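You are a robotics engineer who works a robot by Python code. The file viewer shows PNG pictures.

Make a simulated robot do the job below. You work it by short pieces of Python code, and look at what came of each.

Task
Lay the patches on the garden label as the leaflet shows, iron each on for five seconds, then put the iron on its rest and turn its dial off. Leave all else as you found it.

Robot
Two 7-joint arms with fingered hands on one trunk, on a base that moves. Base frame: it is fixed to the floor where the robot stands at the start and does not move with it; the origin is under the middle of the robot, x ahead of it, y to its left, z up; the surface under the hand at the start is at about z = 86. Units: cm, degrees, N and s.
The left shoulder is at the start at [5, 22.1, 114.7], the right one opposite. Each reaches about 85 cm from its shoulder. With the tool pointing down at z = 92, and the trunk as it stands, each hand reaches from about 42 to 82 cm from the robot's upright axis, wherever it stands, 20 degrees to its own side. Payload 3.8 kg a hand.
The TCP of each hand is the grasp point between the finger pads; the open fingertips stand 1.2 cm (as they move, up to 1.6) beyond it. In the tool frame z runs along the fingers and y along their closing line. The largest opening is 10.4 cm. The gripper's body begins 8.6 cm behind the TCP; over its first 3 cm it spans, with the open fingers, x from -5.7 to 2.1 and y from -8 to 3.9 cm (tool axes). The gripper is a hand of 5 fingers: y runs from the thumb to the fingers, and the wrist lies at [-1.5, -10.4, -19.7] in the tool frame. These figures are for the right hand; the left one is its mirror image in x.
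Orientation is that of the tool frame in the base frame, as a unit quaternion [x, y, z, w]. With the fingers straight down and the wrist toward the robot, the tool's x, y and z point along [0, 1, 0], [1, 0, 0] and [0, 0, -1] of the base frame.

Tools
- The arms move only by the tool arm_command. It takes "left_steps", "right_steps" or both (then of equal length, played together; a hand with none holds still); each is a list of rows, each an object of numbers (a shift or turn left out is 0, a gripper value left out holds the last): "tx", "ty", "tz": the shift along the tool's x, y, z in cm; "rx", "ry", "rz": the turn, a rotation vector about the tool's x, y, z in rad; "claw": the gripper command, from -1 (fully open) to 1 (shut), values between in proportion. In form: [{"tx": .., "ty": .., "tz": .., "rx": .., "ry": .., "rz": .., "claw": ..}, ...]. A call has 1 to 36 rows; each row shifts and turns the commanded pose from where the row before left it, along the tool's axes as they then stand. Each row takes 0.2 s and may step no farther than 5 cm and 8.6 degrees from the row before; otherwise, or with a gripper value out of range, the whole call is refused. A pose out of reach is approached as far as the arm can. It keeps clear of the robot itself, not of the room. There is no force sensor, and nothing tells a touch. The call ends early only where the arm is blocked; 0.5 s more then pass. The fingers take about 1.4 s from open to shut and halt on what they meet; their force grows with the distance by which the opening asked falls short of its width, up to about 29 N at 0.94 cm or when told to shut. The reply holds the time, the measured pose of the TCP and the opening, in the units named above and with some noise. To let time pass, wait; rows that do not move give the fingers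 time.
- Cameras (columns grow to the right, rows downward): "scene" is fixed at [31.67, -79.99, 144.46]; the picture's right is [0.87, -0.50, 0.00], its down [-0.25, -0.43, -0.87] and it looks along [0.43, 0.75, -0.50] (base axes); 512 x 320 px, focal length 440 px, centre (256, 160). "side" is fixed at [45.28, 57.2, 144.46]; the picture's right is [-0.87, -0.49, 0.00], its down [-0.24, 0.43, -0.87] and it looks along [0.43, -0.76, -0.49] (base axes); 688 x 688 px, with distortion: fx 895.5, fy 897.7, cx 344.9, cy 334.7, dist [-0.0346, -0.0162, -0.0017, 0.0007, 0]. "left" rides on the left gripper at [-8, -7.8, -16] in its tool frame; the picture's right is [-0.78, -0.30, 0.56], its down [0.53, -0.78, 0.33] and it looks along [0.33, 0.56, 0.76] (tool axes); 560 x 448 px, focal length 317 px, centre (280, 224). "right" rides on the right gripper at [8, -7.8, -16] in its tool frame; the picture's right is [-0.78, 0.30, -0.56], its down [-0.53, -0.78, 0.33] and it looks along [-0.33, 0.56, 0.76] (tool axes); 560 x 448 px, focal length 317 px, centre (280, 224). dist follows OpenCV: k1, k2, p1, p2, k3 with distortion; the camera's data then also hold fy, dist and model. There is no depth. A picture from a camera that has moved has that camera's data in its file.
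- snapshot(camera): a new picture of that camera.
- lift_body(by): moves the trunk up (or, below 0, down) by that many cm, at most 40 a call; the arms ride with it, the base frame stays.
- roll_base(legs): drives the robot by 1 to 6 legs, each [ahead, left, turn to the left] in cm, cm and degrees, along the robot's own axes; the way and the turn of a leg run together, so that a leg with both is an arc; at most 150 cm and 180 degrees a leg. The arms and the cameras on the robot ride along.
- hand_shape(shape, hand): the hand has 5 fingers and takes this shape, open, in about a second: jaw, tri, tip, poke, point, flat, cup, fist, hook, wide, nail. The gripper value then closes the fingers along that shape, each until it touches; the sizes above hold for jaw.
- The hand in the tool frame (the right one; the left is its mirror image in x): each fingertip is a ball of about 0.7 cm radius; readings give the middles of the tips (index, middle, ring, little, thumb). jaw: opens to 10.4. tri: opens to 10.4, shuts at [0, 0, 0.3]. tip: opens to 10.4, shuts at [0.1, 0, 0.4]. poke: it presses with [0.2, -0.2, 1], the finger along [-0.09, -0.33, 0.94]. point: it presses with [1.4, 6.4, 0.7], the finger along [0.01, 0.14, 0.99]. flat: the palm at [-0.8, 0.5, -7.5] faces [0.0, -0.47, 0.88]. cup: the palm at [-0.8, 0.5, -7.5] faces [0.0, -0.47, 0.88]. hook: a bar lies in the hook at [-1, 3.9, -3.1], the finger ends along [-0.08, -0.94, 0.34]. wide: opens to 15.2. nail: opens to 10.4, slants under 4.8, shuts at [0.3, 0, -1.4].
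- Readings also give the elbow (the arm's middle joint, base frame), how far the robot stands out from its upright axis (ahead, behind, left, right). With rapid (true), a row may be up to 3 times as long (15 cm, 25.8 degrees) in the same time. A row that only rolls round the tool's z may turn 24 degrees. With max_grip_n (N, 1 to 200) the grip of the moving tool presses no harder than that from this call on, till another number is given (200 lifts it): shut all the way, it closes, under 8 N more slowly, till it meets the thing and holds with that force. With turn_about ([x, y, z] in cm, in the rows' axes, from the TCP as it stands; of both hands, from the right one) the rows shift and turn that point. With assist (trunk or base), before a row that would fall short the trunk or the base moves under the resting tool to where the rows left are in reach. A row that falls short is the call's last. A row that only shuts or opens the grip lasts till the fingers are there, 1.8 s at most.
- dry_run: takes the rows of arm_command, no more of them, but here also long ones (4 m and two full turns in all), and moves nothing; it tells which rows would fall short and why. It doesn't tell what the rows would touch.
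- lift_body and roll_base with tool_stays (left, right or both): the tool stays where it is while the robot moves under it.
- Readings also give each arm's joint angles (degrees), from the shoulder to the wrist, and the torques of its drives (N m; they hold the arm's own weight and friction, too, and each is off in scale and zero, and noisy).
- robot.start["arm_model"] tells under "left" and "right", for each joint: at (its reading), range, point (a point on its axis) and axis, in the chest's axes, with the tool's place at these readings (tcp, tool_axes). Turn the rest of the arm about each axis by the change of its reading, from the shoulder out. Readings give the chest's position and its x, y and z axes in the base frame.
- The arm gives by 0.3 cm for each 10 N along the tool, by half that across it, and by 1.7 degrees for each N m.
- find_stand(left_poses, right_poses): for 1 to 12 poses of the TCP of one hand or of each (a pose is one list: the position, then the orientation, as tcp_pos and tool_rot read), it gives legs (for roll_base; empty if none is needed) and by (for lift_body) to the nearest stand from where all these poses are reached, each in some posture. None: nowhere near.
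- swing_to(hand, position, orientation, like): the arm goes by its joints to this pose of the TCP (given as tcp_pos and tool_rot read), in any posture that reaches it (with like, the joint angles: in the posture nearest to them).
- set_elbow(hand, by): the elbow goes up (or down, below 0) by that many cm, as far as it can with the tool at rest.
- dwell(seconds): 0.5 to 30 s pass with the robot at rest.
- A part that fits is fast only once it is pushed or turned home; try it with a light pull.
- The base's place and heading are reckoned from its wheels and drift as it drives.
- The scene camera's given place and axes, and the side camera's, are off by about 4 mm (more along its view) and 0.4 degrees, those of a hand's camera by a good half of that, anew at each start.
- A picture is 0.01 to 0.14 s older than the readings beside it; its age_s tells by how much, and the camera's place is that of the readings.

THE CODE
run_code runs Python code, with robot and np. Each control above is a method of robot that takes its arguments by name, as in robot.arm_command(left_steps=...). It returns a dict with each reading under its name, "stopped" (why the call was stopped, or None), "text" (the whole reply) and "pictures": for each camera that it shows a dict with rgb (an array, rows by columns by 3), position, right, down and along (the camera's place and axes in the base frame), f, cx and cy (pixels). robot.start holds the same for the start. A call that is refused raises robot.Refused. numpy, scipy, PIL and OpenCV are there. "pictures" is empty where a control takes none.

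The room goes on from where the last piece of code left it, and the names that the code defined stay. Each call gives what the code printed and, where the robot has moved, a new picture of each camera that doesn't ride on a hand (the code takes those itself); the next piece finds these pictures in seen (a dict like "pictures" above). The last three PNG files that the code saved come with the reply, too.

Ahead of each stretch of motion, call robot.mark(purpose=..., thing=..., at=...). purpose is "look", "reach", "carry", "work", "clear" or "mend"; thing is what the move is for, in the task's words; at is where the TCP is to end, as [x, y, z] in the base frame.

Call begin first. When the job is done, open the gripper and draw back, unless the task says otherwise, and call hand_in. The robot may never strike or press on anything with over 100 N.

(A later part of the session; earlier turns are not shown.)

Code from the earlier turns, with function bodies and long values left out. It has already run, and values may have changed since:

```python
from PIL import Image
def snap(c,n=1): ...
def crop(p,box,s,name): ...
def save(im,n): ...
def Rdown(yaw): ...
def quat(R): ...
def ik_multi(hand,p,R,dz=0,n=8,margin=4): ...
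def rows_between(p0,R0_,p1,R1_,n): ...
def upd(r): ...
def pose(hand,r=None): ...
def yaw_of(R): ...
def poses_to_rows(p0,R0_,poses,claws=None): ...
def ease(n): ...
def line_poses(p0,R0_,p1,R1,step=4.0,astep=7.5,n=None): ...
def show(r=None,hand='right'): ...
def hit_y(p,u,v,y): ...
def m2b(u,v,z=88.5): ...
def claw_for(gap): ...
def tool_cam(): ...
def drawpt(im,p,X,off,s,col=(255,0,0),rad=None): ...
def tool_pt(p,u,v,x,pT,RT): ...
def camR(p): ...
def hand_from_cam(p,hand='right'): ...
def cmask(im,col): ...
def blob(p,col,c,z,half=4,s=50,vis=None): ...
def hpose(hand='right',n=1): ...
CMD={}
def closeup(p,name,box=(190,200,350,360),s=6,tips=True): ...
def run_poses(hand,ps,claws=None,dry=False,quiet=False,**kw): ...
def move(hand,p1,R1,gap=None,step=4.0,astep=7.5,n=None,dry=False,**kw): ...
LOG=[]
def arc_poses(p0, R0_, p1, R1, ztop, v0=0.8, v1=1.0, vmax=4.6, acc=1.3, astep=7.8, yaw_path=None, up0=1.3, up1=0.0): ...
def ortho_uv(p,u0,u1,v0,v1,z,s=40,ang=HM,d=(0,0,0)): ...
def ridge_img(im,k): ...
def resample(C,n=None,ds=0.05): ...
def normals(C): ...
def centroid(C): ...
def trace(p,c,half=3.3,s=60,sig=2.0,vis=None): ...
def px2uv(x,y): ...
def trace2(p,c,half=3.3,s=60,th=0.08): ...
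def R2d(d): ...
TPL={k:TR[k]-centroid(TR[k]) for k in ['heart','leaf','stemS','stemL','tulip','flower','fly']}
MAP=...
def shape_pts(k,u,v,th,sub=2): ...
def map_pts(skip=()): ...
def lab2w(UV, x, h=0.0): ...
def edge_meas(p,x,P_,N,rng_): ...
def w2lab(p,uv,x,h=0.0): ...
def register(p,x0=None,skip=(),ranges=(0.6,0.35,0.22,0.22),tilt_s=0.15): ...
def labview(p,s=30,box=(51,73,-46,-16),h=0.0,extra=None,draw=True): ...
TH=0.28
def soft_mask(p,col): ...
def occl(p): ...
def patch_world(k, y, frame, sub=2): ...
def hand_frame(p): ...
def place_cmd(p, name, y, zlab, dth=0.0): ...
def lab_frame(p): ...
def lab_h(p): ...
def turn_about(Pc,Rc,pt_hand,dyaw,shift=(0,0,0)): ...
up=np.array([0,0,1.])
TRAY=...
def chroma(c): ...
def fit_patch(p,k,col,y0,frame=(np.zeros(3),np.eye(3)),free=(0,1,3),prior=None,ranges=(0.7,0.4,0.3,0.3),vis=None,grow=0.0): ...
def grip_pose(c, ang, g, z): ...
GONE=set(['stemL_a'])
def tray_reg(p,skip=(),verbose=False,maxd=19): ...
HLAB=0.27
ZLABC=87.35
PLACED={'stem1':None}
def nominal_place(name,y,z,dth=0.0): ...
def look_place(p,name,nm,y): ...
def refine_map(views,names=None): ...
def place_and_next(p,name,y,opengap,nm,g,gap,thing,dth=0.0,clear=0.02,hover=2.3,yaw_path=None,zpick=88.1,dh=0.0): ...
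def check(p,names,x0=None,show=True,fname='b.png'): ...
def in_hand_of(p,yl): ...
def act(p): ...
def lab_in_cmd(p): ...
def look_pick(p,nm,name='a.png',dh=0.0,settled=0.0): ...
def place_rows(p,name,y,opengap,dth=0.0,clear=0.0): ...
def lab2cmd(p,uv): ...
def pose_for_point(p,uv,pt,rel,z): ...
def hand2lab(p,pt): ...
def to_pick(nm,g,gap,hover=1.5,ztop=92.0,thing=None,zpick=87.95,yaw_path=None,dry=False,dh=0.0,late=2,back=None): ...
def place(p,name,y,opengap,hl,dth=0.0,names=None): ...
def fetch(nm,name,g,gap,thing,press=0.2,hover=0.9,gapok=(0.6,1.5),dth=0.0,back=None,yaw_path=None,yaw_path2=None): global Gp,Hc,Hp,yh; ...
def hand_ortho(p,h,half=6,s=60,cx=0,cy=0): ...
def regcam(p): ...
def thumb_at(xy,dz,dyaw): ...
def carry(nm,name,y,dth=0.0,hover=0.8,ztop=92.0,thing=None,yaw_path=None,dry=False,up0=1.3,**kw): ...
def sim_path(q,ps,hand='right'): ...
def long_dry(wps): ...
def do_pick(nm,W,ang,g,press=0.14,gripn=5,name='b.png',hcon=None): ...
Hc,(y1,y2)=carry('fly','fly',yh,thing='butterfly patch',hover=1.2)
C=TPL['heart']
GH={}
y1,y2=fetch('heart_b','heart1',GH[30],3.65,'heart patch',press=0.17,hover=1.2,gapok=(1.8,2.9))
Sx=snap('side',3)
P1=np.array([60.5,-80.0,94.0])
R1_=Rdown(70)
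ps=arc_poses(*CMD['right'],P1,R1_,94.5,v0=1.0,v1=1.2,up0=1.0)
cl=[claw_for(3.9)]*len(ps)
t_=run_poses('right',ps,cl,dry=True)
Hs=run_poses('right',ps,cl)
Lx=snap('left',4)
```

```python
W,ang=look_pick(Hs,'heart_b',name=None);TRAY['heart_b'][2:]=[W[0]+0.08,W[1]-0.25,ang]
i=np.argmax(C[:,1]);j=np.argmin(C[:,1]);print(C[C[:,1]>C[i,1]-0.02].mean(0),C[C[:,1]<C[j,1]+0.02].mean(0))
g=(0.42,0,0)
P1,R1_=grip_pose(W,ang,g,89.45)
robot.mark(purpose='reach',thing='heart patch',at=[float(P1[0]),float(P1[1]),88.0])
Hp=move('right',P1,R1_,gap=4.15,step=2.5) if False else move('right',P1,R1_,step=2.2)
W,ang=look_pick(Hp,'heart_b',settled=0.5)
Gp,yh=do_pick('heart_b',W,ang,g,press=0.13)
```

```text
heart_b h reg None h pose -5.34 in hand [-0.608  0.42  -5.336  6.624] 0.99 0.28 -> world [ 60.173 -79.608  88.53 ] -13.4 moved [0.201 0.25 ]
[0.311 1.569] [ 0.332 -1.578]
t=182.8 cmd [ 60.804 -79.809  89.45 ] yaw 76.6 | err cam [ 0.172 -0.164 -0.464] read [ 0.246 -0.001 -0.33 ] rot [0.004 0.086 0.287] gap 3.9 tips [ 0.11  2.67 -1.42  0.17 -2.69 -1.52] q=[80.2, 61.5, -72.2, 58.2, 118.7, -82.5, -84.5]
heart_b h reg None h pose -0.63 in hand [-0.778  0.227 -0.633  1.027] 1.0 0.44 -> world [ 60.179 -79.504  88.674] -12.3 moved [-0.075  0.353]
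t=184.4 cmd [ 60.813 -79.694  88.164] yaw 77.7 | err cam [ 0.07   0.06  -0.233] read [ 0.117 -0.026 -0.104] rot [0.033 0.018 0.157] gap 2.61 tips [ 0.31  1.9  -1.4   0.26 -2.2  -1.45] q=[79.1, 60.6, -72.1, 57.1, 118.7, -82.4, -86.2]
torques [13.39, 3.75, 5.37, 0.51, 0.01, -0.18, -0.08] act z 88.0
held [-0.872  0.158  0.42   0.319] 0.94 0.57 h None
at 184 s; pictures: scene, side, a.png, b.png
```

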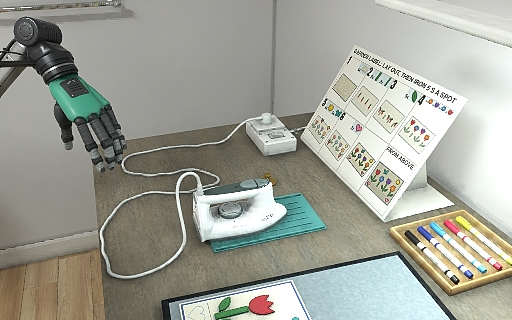

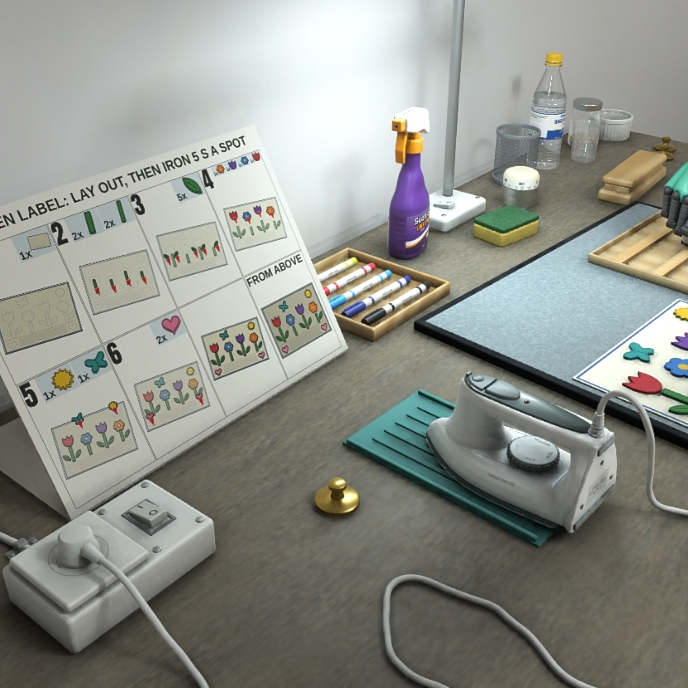

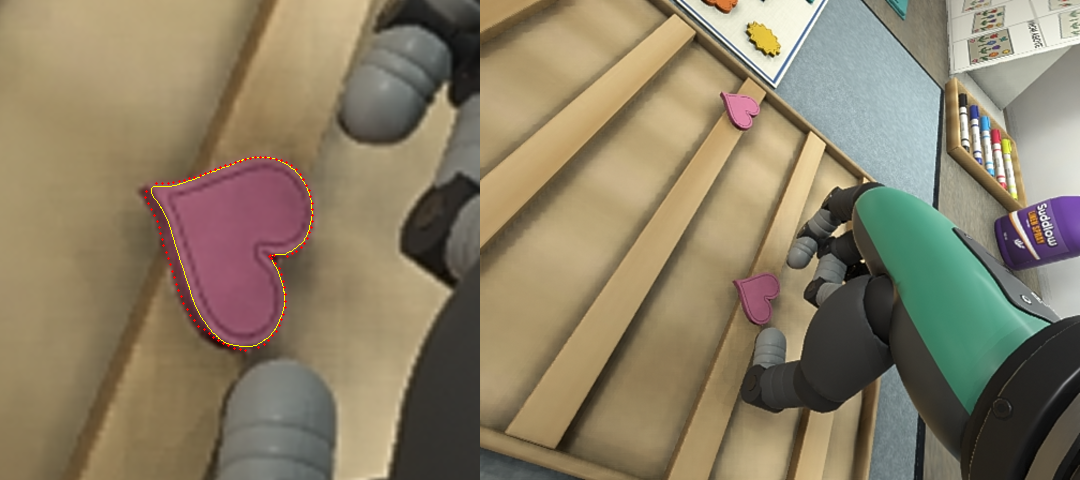

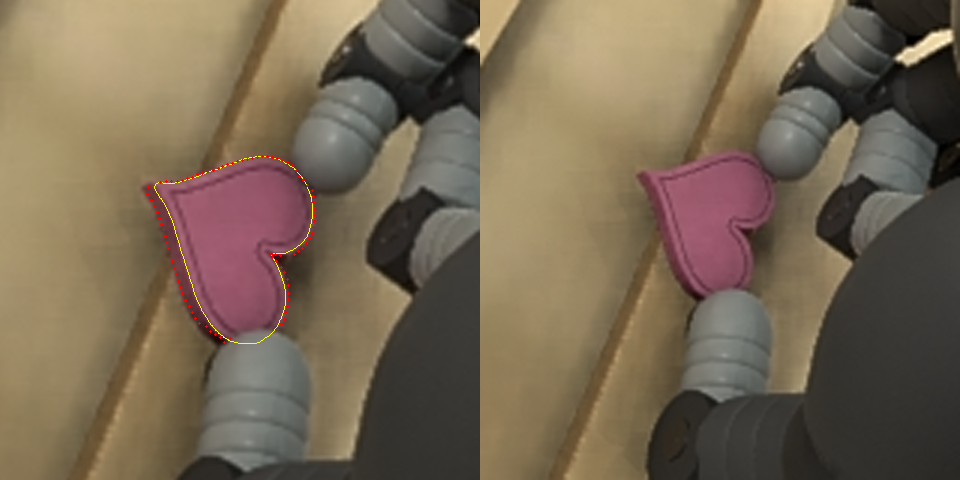

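```python
P0,R0c=CMD['right']
robot.mark(purpose='carry',thing='heart patch',at=[48.6,-32.7,87.3])
Gq=run_poses('right',[(P0+0.6*up,R0c),(P0+1.5*up,R0c)])
vis=[];y2,fr,res=fit_patch(Gq,'heart','pink',yh,hand_frame(Gq),free=(0,1,2,3,4,5),prior={0:(yh[0],0.2),1:(yh[1],0.1),2:(0.35,0.1),3:(yh[3],8),4:(0,4),5:(0,15)},vis=vis);print(y2,fr,res)
save(np.hstack(vis+[closeup(Gq,None,s=3,tips=False)]),'a.png')
```

```text
t=185.3 cmd [ 60.813 -79.694  89.664] yaw 77.7 | err cam [ 0.005 -0.008 -0.369] read [-0.053  0.054 -0.294] rot [-0.038  0.068  0.173] gap 2.44 tips [ 0.22  1.94 -1.33  0.27 -2.12 -1.5 ] q=[80.2, 61.4, -71.5, 58.4, 118.2, -83.5, -84.7]
[-0.892  0.168  0.318 -1.524 -1.088 -3.101] 0.93 0.29
at 185 s; pictures: scene, side, a.png
```

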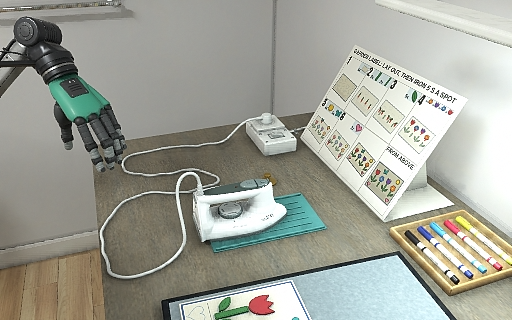

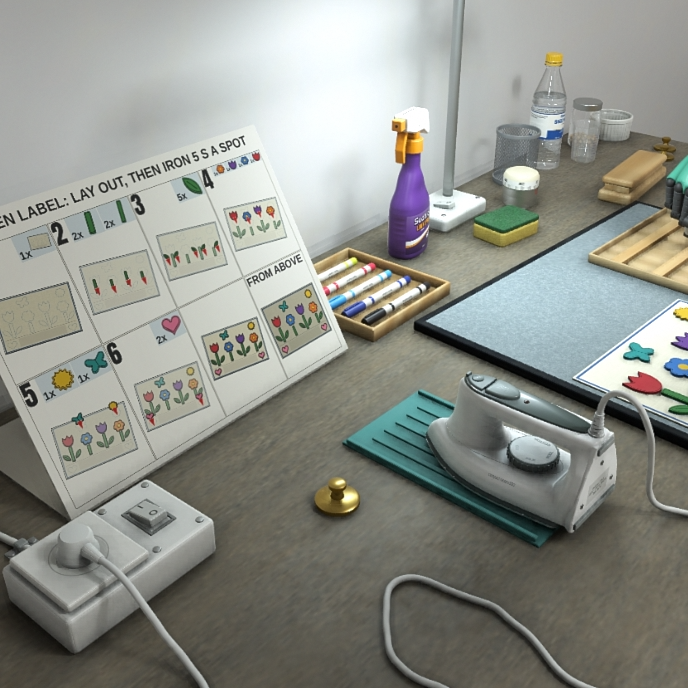

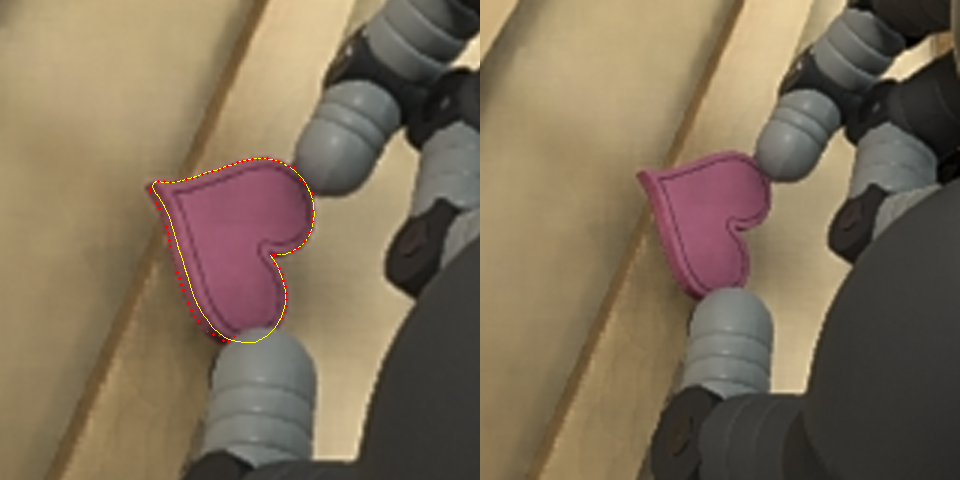

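```python
import inspect
yh=np.array(y2,float);yh[4:]=0
Hc,ys=carry('heart_b','heart1',yh,thing='heart patch',hover=1.2,up0=0)
print(ys)
```

```text
t=188.6 cmd [ 49.338 -32.801  88.4  ] yaw 77.5 | err cam [-0.144  0.027 -0.2  ] read [-0.188  0.031 -0.22 ] rot [-0.105  0.054  0.283] gap 2.4 tips [ 0.22  1.94 -1.33  0.27 -2.12 -1.5 ] q=[83.2, 33.2, -85.5, 108.3, 79.4, -53.5, -3.8]
reg (array([ 0.343,  0.324, -0.08 ,  0.312, -0.058, -0.074]), np.int64(183), np.float64(0.002841780127048715)) label h -0.95
flat fit [-0.883  0.16   0.318 -0.28 ] 0.87 0.24
tilt fit [-0.884  0.162  0.313 -0.647 -0.819 -1.044] 0.86 0.21
(array([-0.883,  0.16 ,  0.318, -0.28 ,  0.   ,  0.   ]), array([-0.884,  0.162,  0.313, -0.647, -0.819, -1.044]))
at 189 s; pictures: scene, side, a.png
```

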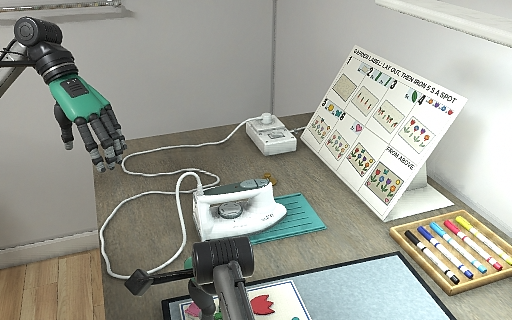

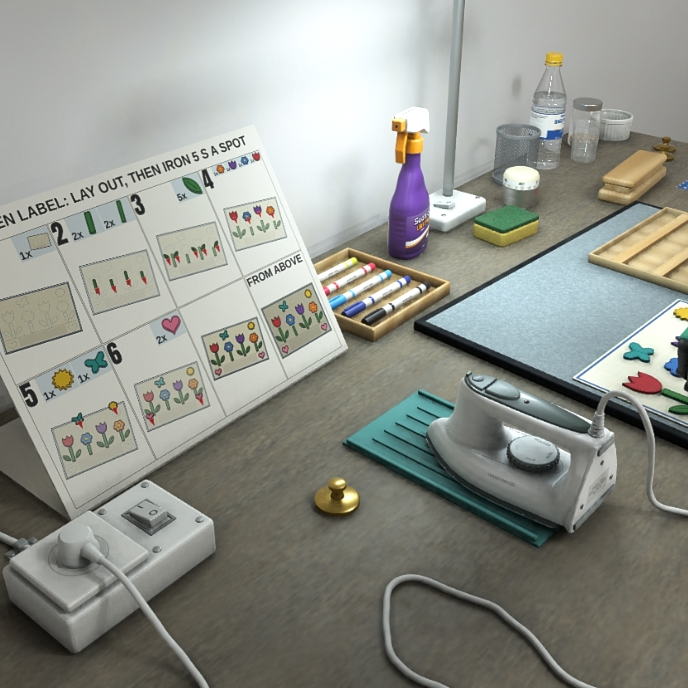

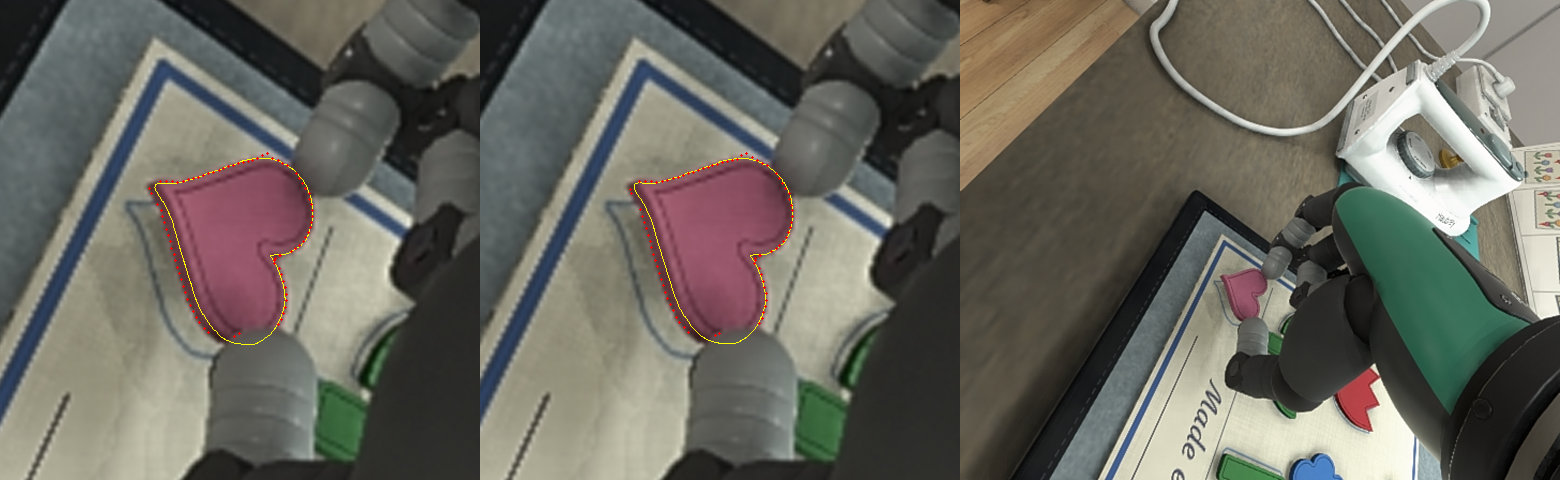

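```python
X=shape_pts(MAP['stem1'][0],*PLACED['stem1'][[0,1,3]],1)[0];print('stem1 ext',X.min(0),X.max(0))
Dp=place(Hc,'heart1',ys[0],3.3,0.10,names=['heart1','stem1','leaf1'])
```

```text
stem1 ext [ 57.254 -21.902] [ 62.798 -20.675]
place heart1 [ 49.572 -32.756  87.349] dyaw -1.5 shift [ 0.235  0.046 -1.051]
t=190.5 cmd [ 49.572 -32.756  87.349] yaw 76.0 | err cam [-0.199  0.048 -0.297] read [-0.032 -0.034 -0.149] rot [-0.114  0.1    0.298] gap 3.2 tips [ 0.23  2.39 -1.22  0.2  -2.39 -1.37] q=[82.3, 33.0, -86.1, 107.7, 77.4, -52.5, -2.3]
reg (array([ 0.199,  0.331, -0.179,  0.372, -0.011,  0.016]), np.int64(122), np.float64(0.0027904371340645284)) label h 0.12
  heart1: du 0.02 dv -0.04 dth -0.4 seen 0.99 res 0.31
  stem1: du 0.46 dv -0.11 dth -1.9 seen 0.12 res 0.73
  leaf1: du 0.00 dv 0.00 dth 0.0 seen 0.0 res 9.0
at 190 s; pictures: scene, side, b.png
```

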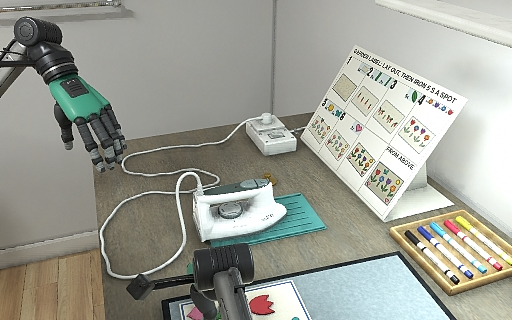

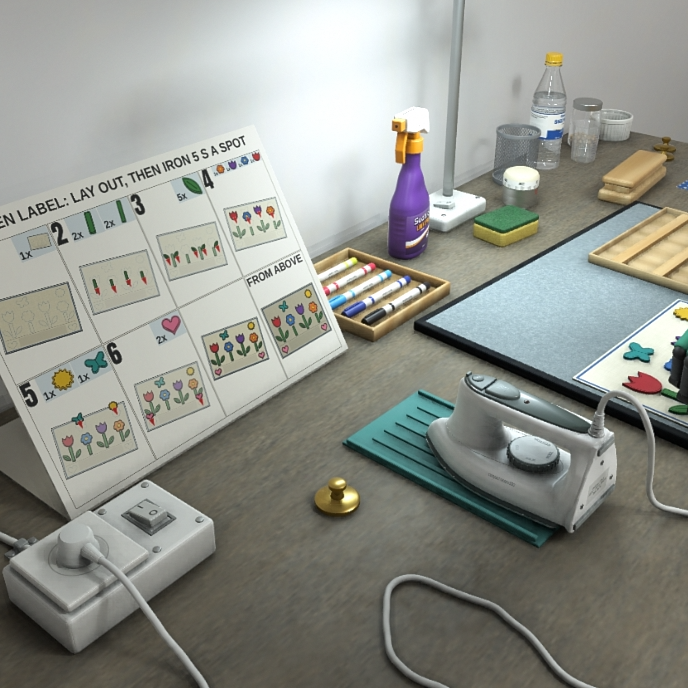

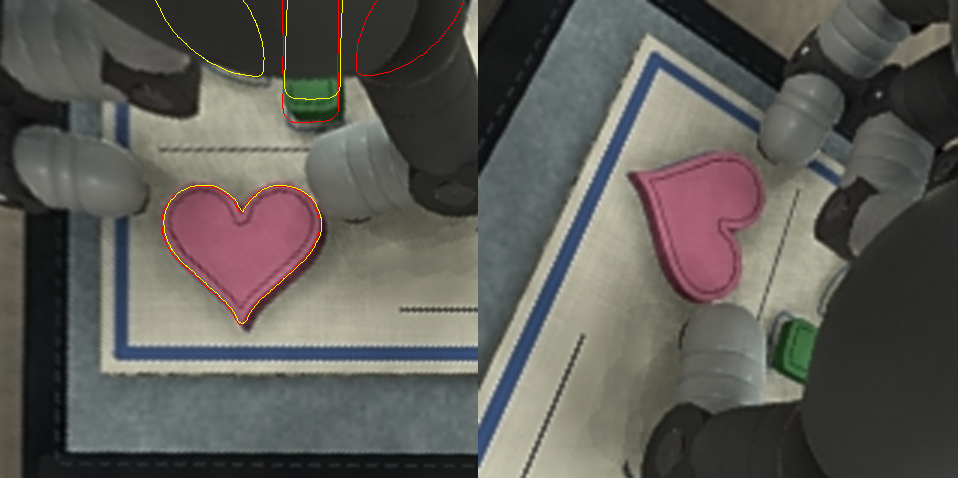

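```python
PLACED['stem1']=np.array([60.04,-21.30,TH/2,MAP['stem1'][3]+1,0,0])
print(TRAY['heart_a'],TRAY['heart_b'])
Hp,(W,ang)=to_pick('heart_a',(0.25,0,0),3.9,thing='heart patch',back=np.array([0,0,0.6]))
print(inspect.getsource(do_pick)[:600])
```

```text
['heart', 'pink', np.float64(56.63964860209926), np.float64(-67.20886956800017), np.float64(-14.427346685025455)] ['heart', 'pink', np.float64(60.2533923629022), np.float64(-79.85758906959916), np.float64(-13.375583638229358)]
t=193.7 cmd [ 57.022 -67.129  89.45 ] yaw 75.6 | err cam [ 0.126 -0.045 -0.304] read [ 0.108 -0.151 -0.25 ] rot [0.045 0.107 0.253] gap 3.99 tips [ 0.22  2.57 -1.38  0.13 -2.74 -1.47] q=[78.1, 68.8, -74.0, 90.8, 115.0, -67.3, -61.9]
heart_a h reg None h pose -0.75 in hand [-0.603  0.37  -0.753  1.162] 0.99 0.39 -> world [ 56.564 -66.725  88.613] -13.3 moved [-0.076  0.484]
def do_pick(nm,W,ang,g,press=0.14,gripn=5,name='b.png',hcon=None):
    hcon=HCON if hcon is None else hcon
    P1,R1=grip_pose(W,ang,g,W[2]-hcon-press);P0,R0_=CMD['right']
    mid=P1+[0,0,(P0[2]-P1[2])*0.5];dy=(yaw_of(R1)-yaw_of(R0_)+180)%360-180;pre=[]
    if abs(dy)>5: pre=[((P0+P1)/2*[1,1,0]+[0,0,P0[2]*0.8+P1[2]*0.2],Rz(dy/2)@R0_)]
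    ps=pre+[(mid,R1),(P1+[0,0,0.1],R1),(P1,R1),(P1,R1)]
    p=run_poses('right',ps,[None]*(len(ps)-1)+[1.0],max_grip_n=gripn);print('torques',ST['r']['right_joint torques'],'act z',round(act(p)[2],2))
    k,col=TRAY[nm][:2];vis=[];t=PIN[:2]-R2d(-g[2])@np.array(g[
at 194 s; pictures: scene, side, a.png
```

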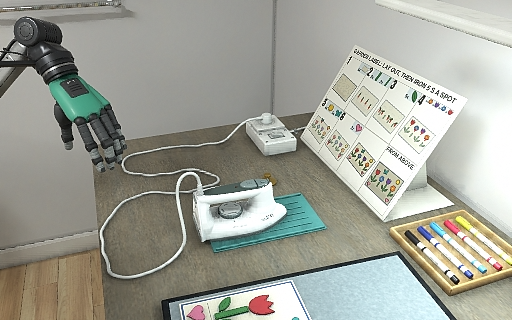

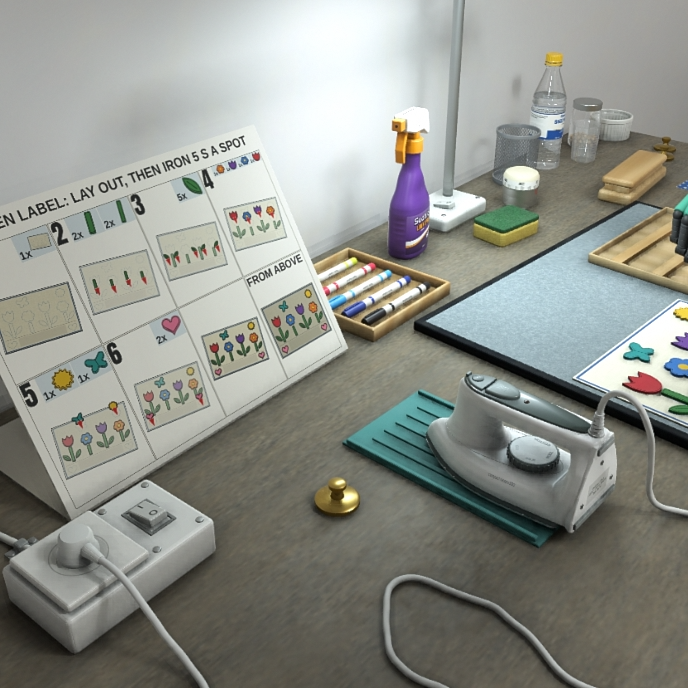

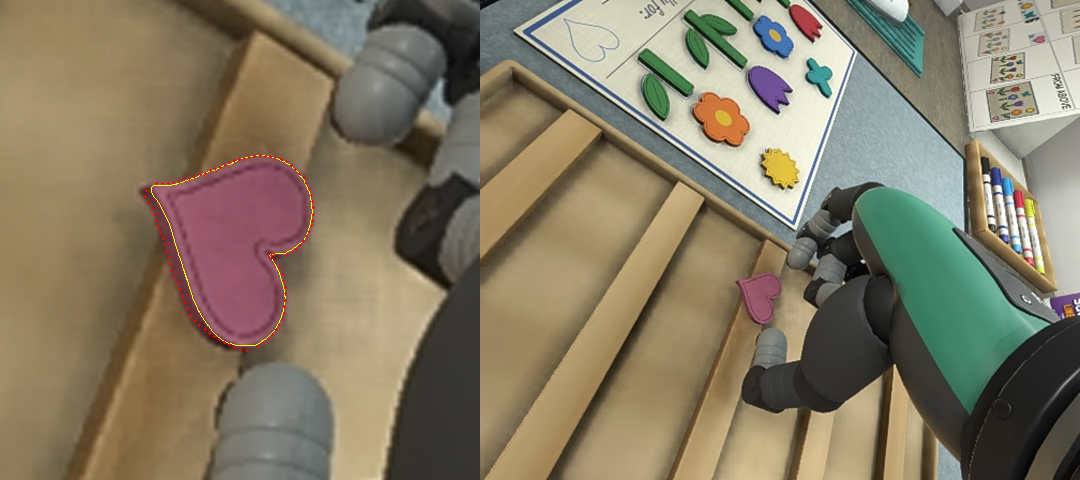

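```python
Gp,yh=do_pick('heart_a',W,ang,(0.25,0,0),press=0.16)
print(Gp['gap'])
```

```text
t=195.2 cmd [ 57.029 -66.886  88.073] yaw 76.7 | err cam [ 0.069  0.111 -0.152] read [ 0.091  0.176 -0.073] rot [ 0.102 -0.067  0.178] gap 2.86 tips [ 0.32  1.92 -1.43  0.21 -2.44 -1.49] q=[76.8, 67.9, -74.2, 90.2, 114.8, -66.5, -63.3]
torques [11.69, 3.18, 6.83, 0.51, 0.08, 0.08, -0.09] act z 87.96
held [-0.525  0.114  0.42   0.178] 0.92 0.61 h None
2.86
at 195 s; pictures: scene, side, b.png
```

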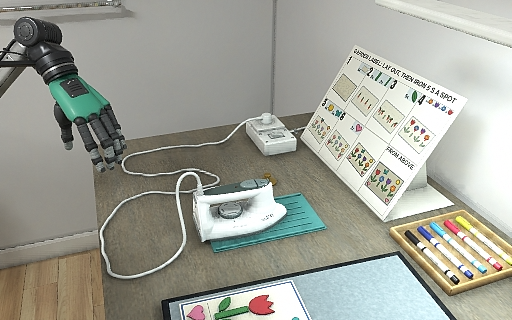

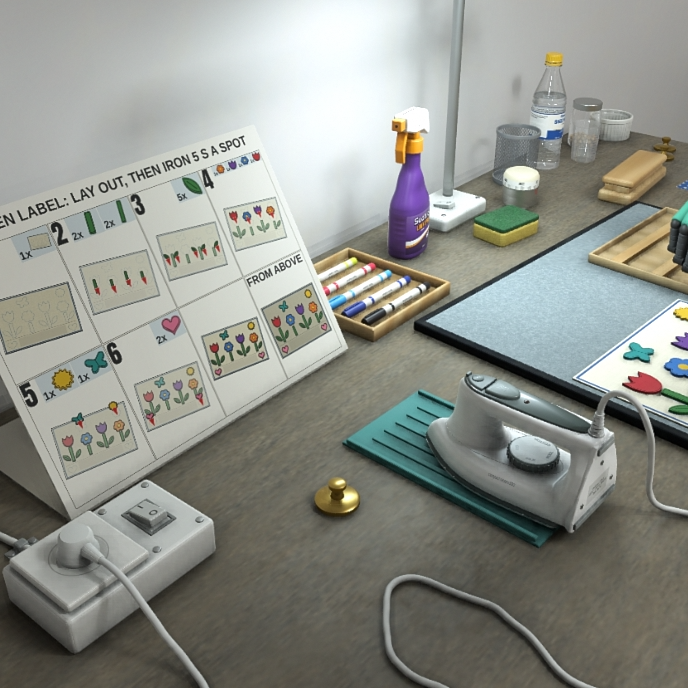

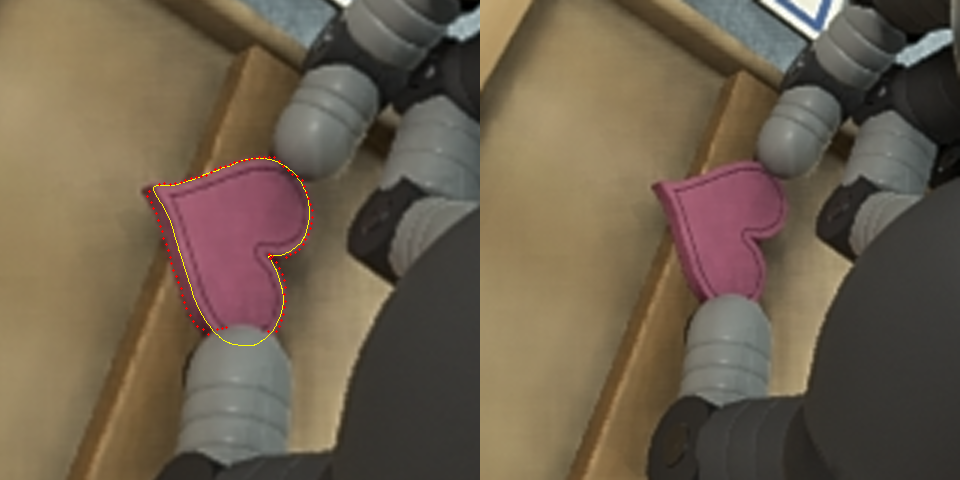

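```python
vis=[]
p=hpose('right',3)
print(p['gap'],p['tips'][[0,4]])
for free in [(0,1,2,3),(0,1,2,3,4,5),(0,1,3,4,5)]:
    y,fr,res=fit_patch(p,'heart','pink',yh,hand_frame(p),free=free,vis=vis);print(y,fr,res)
save(np.hstack(vis),'a.png')
```

```text
2.86 [[ 0.32  1.92 -1.43]
 [ 0.21 -2.44 -1.49]]
[-0.743 -0.15   0.894  0.101  0.     0.   ] 0.89 0.22
[-0.622  0.013  0.61  -1.314 -1.303 -5.217] 0.93 0.26
[-0.535  0.117  0.42  -1.638 -0.789 -6.909] 0.93 0.31
at 195 s; pictures: a.png
```

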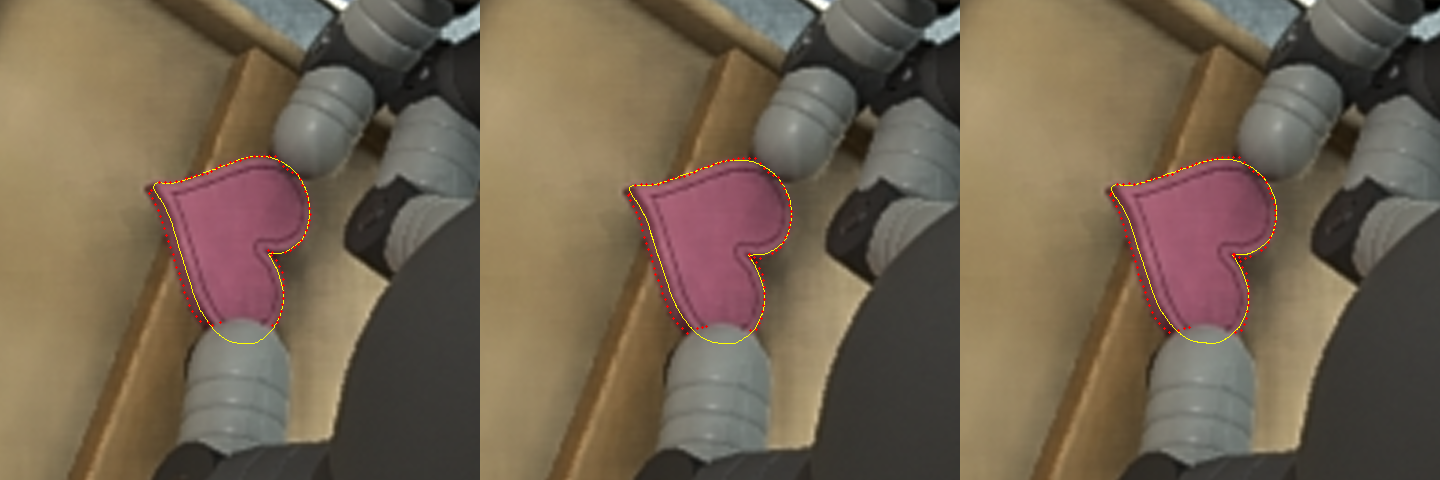

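```python
P0,R0_=CMD['right']
P1,R1=nominal_place('heart2',yh,ZLABC-0.15+1.2,0)
robot.mark(purpose='carry',thing='heart patch',at=[float(P1[0]),float(P1[1]),ZLABC-HLAB])
p=run_poses('right',[(P0+[0,0,0.6],R0_),(P0+[0,0,1.4],R0_)])
vis=[]
for free in [(0,1,2,3),(0,1,2,3,4,5),(0,1,3,4,5)]:
    y,fr,res=fit_patch(p,'heart','pink',yh,hand_frame(p),free=free,vis=vis);print(y,fr,res)
save(np.hstack(vis),'a.png')
```

```text
t=196.1 cmd [ 57.029 -66.886  89.473] yaw 76.7 | err cam [ 0.037 -0.19  -0.195] read [ 0.131  0.026 -0.173] rot [-0.07 -0.03  0.1 ] gap 2.51 tips [ 0.24  1.97 -1.36  0.2  -2.23 -1.56] q=[77.8, 68.4, -73.3, 90.6, 114.9, -68.0, -62.4]
[-0.572  0.203  0.181 -0.686  0.     0.   ] 0.91 0.25
[-0.482  0.329 -0.04  -2.2   -1.173 -4.23 ] 0.93 0.25
[-0.681  0.074  0.42  -1.025 -2.556 -0.426] 0.9 0.25
at 196 s; pictures: scene, side, a.png
```

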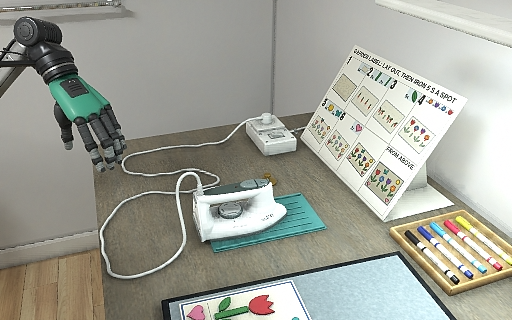

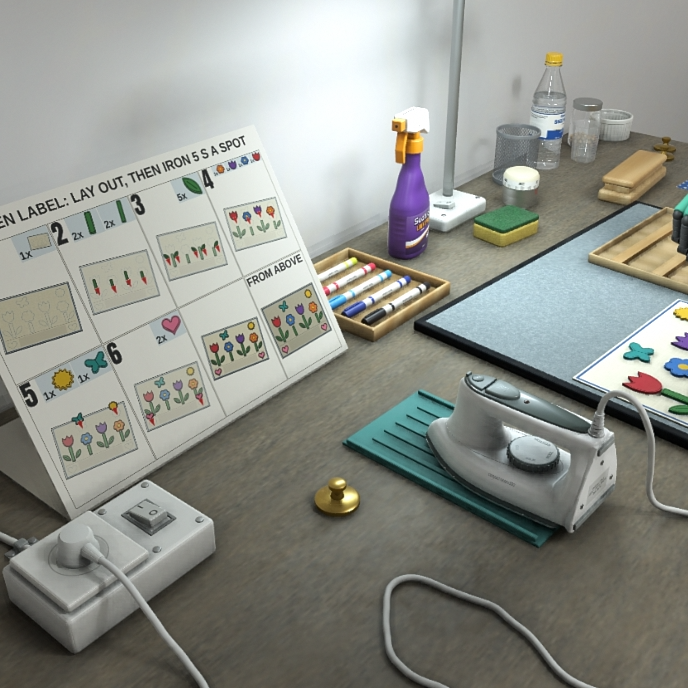

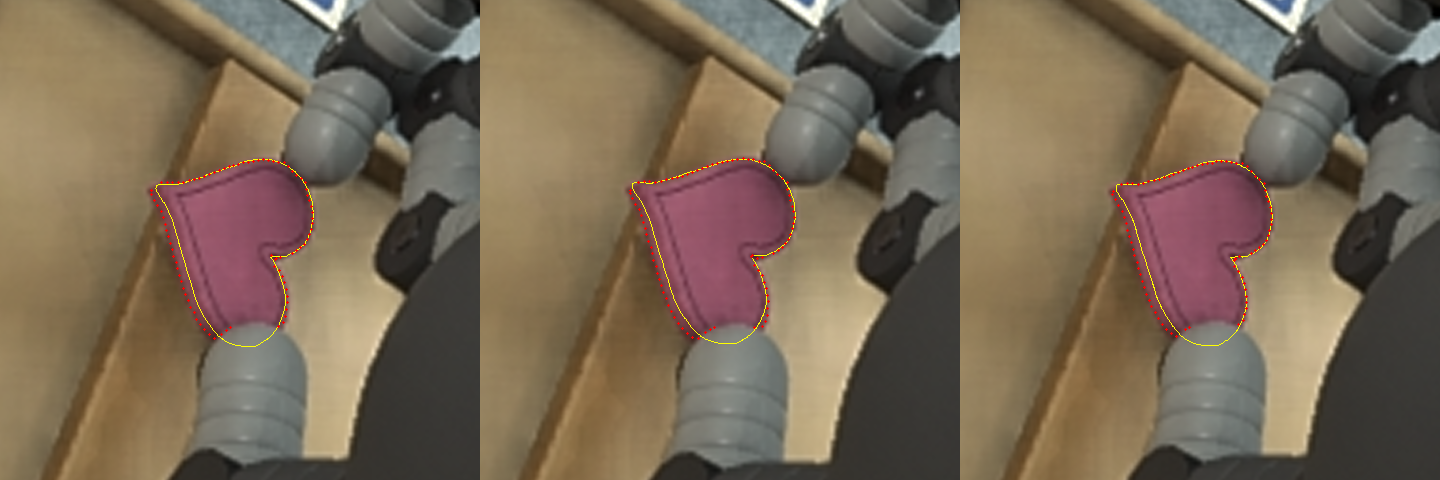

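```python
yh=np.array([-0.635,0.13,0.32,-0.8,0,0])
Hc,ys=carry('heart_a','heart2',yh,thing='heart patch',hover=1.2,up0=0,ztop=91.0)
print(ys)
```

```text
t=198.4 cmd [ 43.929 -53.905  88.4  ] yaw 76.8 | err cam [-0.187 -0.213 -0.207] read [-0.359 -0.015  0.01 ] rot [-0.044  0.078 -0.035] gap 2.54 tips [ 0.23  1.84 -1.31  0.2  -2.23 -1.56] q=[76.6, 77.5, -79.5, 129.7, 98.1, -51.8, -31.6]
reg (array([ 0.393, -0.005, -0.296,  0.166, -0.307, -0.012]), np.int64(585), np.float64(0.005652943561684065)) label h -1.08
flat fit [-0.62   0.099  0.32   0.341] 0.86 0.34
tilt fit [-0.608  0.113  0.286  0.554 -0.68   2.012] 0.86 0.27
(array([-0.62 ,  0.099,  0.32 ,  0.341,  0.   ,  0.   ]), array([-0.608,  0.113,  0.286,  0.554, -0.68 ,  2.012]))
at 198 s; pictures: scene, side, a.png
```

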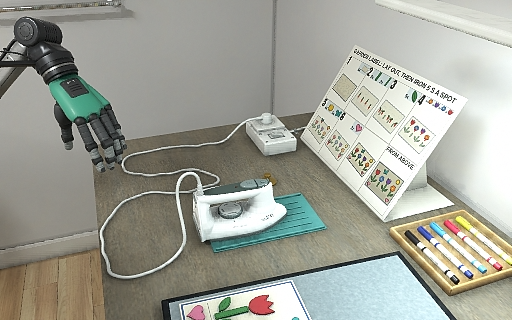

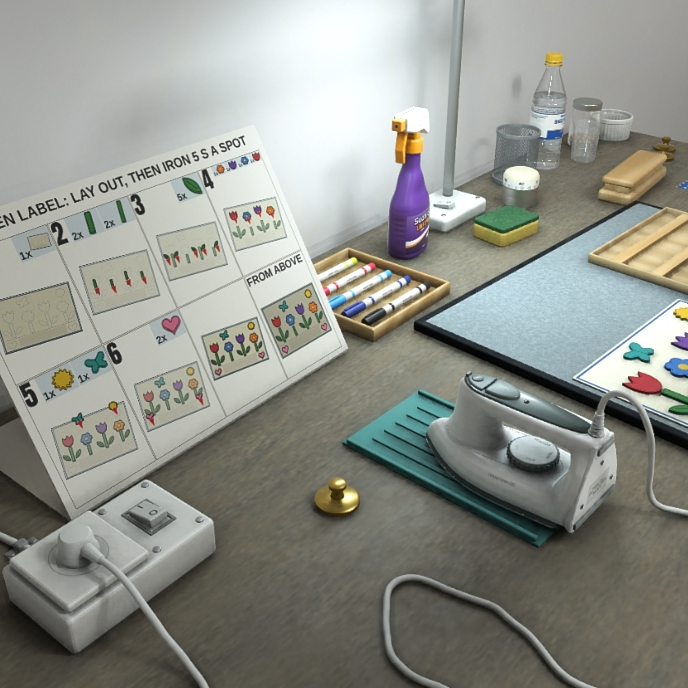

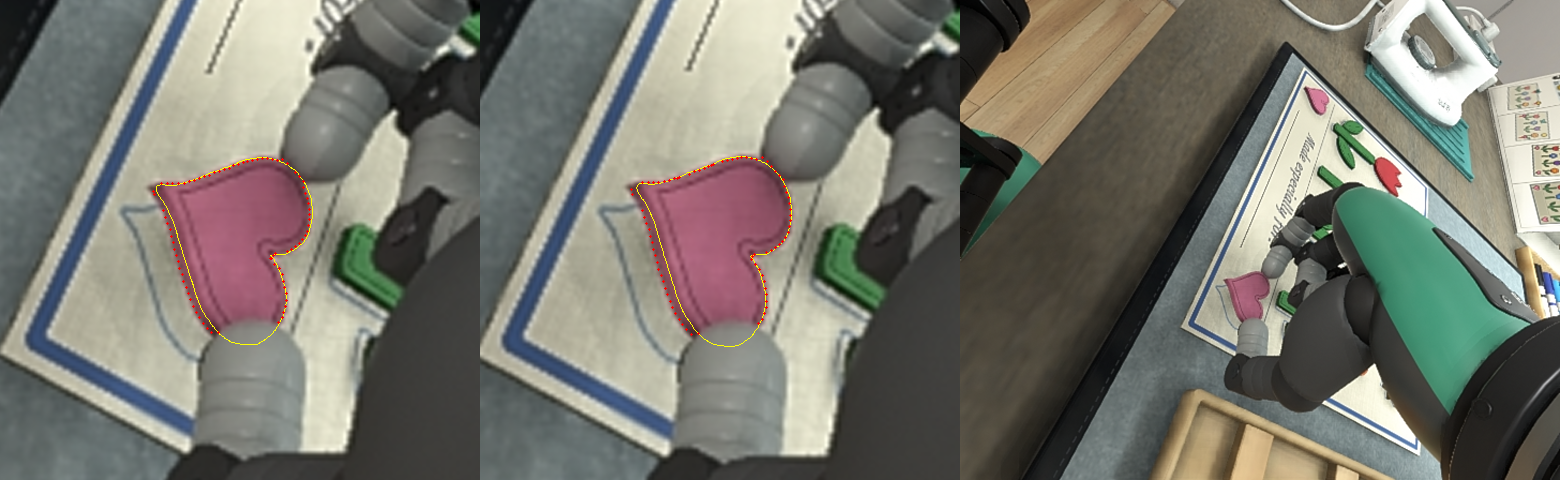

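```python
Dp=place(Hc,'heart2',ys[0],3.3,0.10,names=['heart2'])
```

```text
place heart2 [ 44.159 -53.897  87.217] dyaw -1.2 shift [ 0.231  0.008 -1.183]
t=200.2 cmd [ 44.159 -53.897  87.217] yaw 75.6 | err cam [-0.234 -0.019 -0.123] read [-0.119 -0.063 -0.117] rot [0.037 0.059 0.311] gap 3.32 tips [ 0.21  2.39 -1.29  0.22 -2.36 -1.47] q=[75.4, 76.8, -80.3, 128.9, 96.2, -50.2, -30.8]
reg (array([ 0.221,  0.132, -0.165,  0.296, -0.214, -0.009]), np.int64(546), np.float64(0.006065841572525293)) label h 0.13
  heart2: du 0.02 dv 0.06 dth 1.4 seen 0.89 res 0.38
at 200 s; pictures: scene, side, b.png
```

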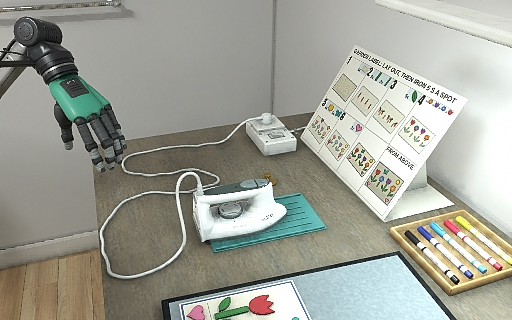

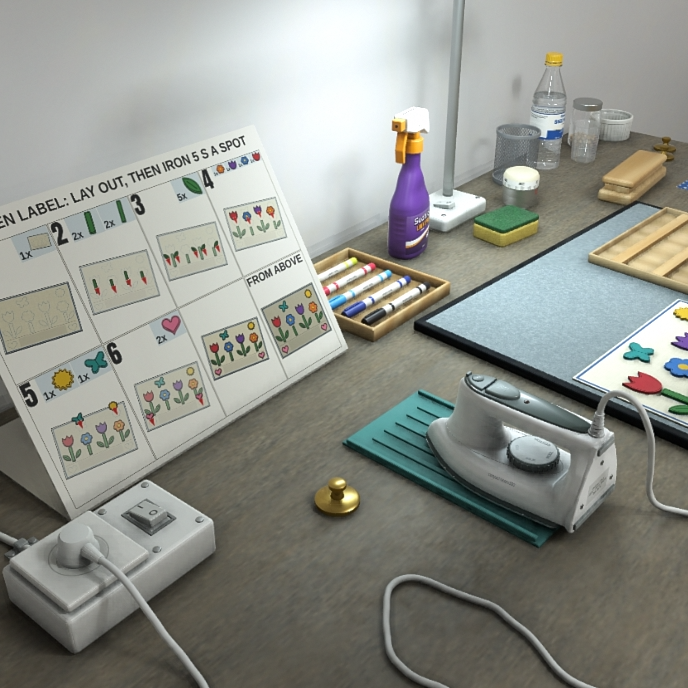

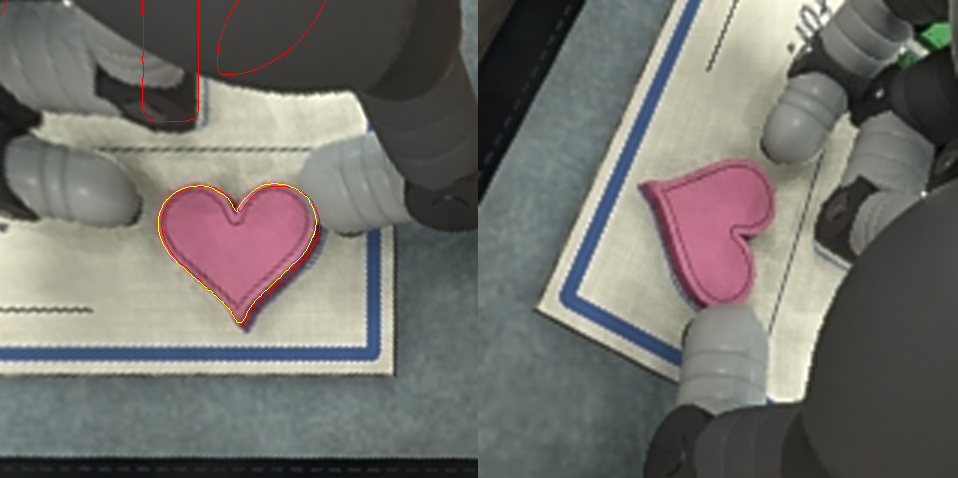

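```python
print([ (h,np.round(p['cmd'][0],1)) for h,p in LOG[-8:]])
check(Hp,['stem3','leaf3','leaf4','stem4','leaf5','purple','orange','sun','blue','fly','red'],fname='a.png')
check(Hc,['stem1','leaf1','leaf2','heart1','red'],fname='b.png')
```

```text
[('right', array([ 60.8, -79.7,  89.7])), ('right', array([ 49.3, -32.8,  88.4])), ('right', array([ 49.6, -32.8,  87.3])), ('right', array([ 57. , -67.1,  89.4])), ('right', array([ 57. , -66.9,  88.1])), ('right', array([ 57. , -66.9,  89.5])), ('right', array([ 43.9, -53.9,  88.4])), ('right', array([ 44.2, -53.9,  87.2]))]
reg (array([ 0.506,  0.211, -0.226,  0.153, -0.068,  0.103]), np.int64(367), np.float64(0.002134547178118739)) label h -2.01
  stem3: du 0.00 dv 0.28 dth -1.4 seen 0.64 res 0.18
  leaf3: du -0.03 dv -0.16 dth -2.0 seen 0.72 res 0.11
  leaf4: du -0.03 dv -0.02 dth -1.4 seen 0.62 res 0.1
  stem4: du -0.08 dv 0.13 dth -1.0 seen 0.57 res 0.08
  leaf5: du 0.07 dv -0.07 dth -4.1 seen 0.76 res 0.17
  purple: du 0.11 dv 0.08 dth -2.4 seen 0.39 res 0.12
  orange: du 0.11 dv -0.10 dth 0.5 seen 0.94 res 0.18
  sun: du 0.13 dv -0.04 dth 0.4 seen 0.8 res 0.2
  blue: du -0.08 dv 0.01 dth -2.4 seen 0.31 res 0.17
  fly: du -0.00 dv -0.05 dth -1.4 seen 0.63 res 0.17
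  red: du -0.04 dv 0.05 dth -2.8 seen 0.87 res 0.19
reg (array([ 0.394, -0.008, -0.296,  0.179, -0.299, -0.012]), np.int64(546), np.float64(0.004597268003043794)) label h -1.08
  stem1: du 0.31 dv 0.08 dth -1.4 seen 0.59 res 0.23
  leaf1: du 0.09 dv 0.01 dth 6.0 seen 0.71 res 0.24
  leaf2: du -0.00 dv 0.14 dth -2.5 seen 0.55 res 0.2
  heart1: du 0.01 dv 0.00 dth -0.2 seen 0.95 res 0.16
  red: du 0.03 dv 0.20 dth -1.6 seen 0.92 res 0.15
at 200 s; pictures: a.png, b.png
```

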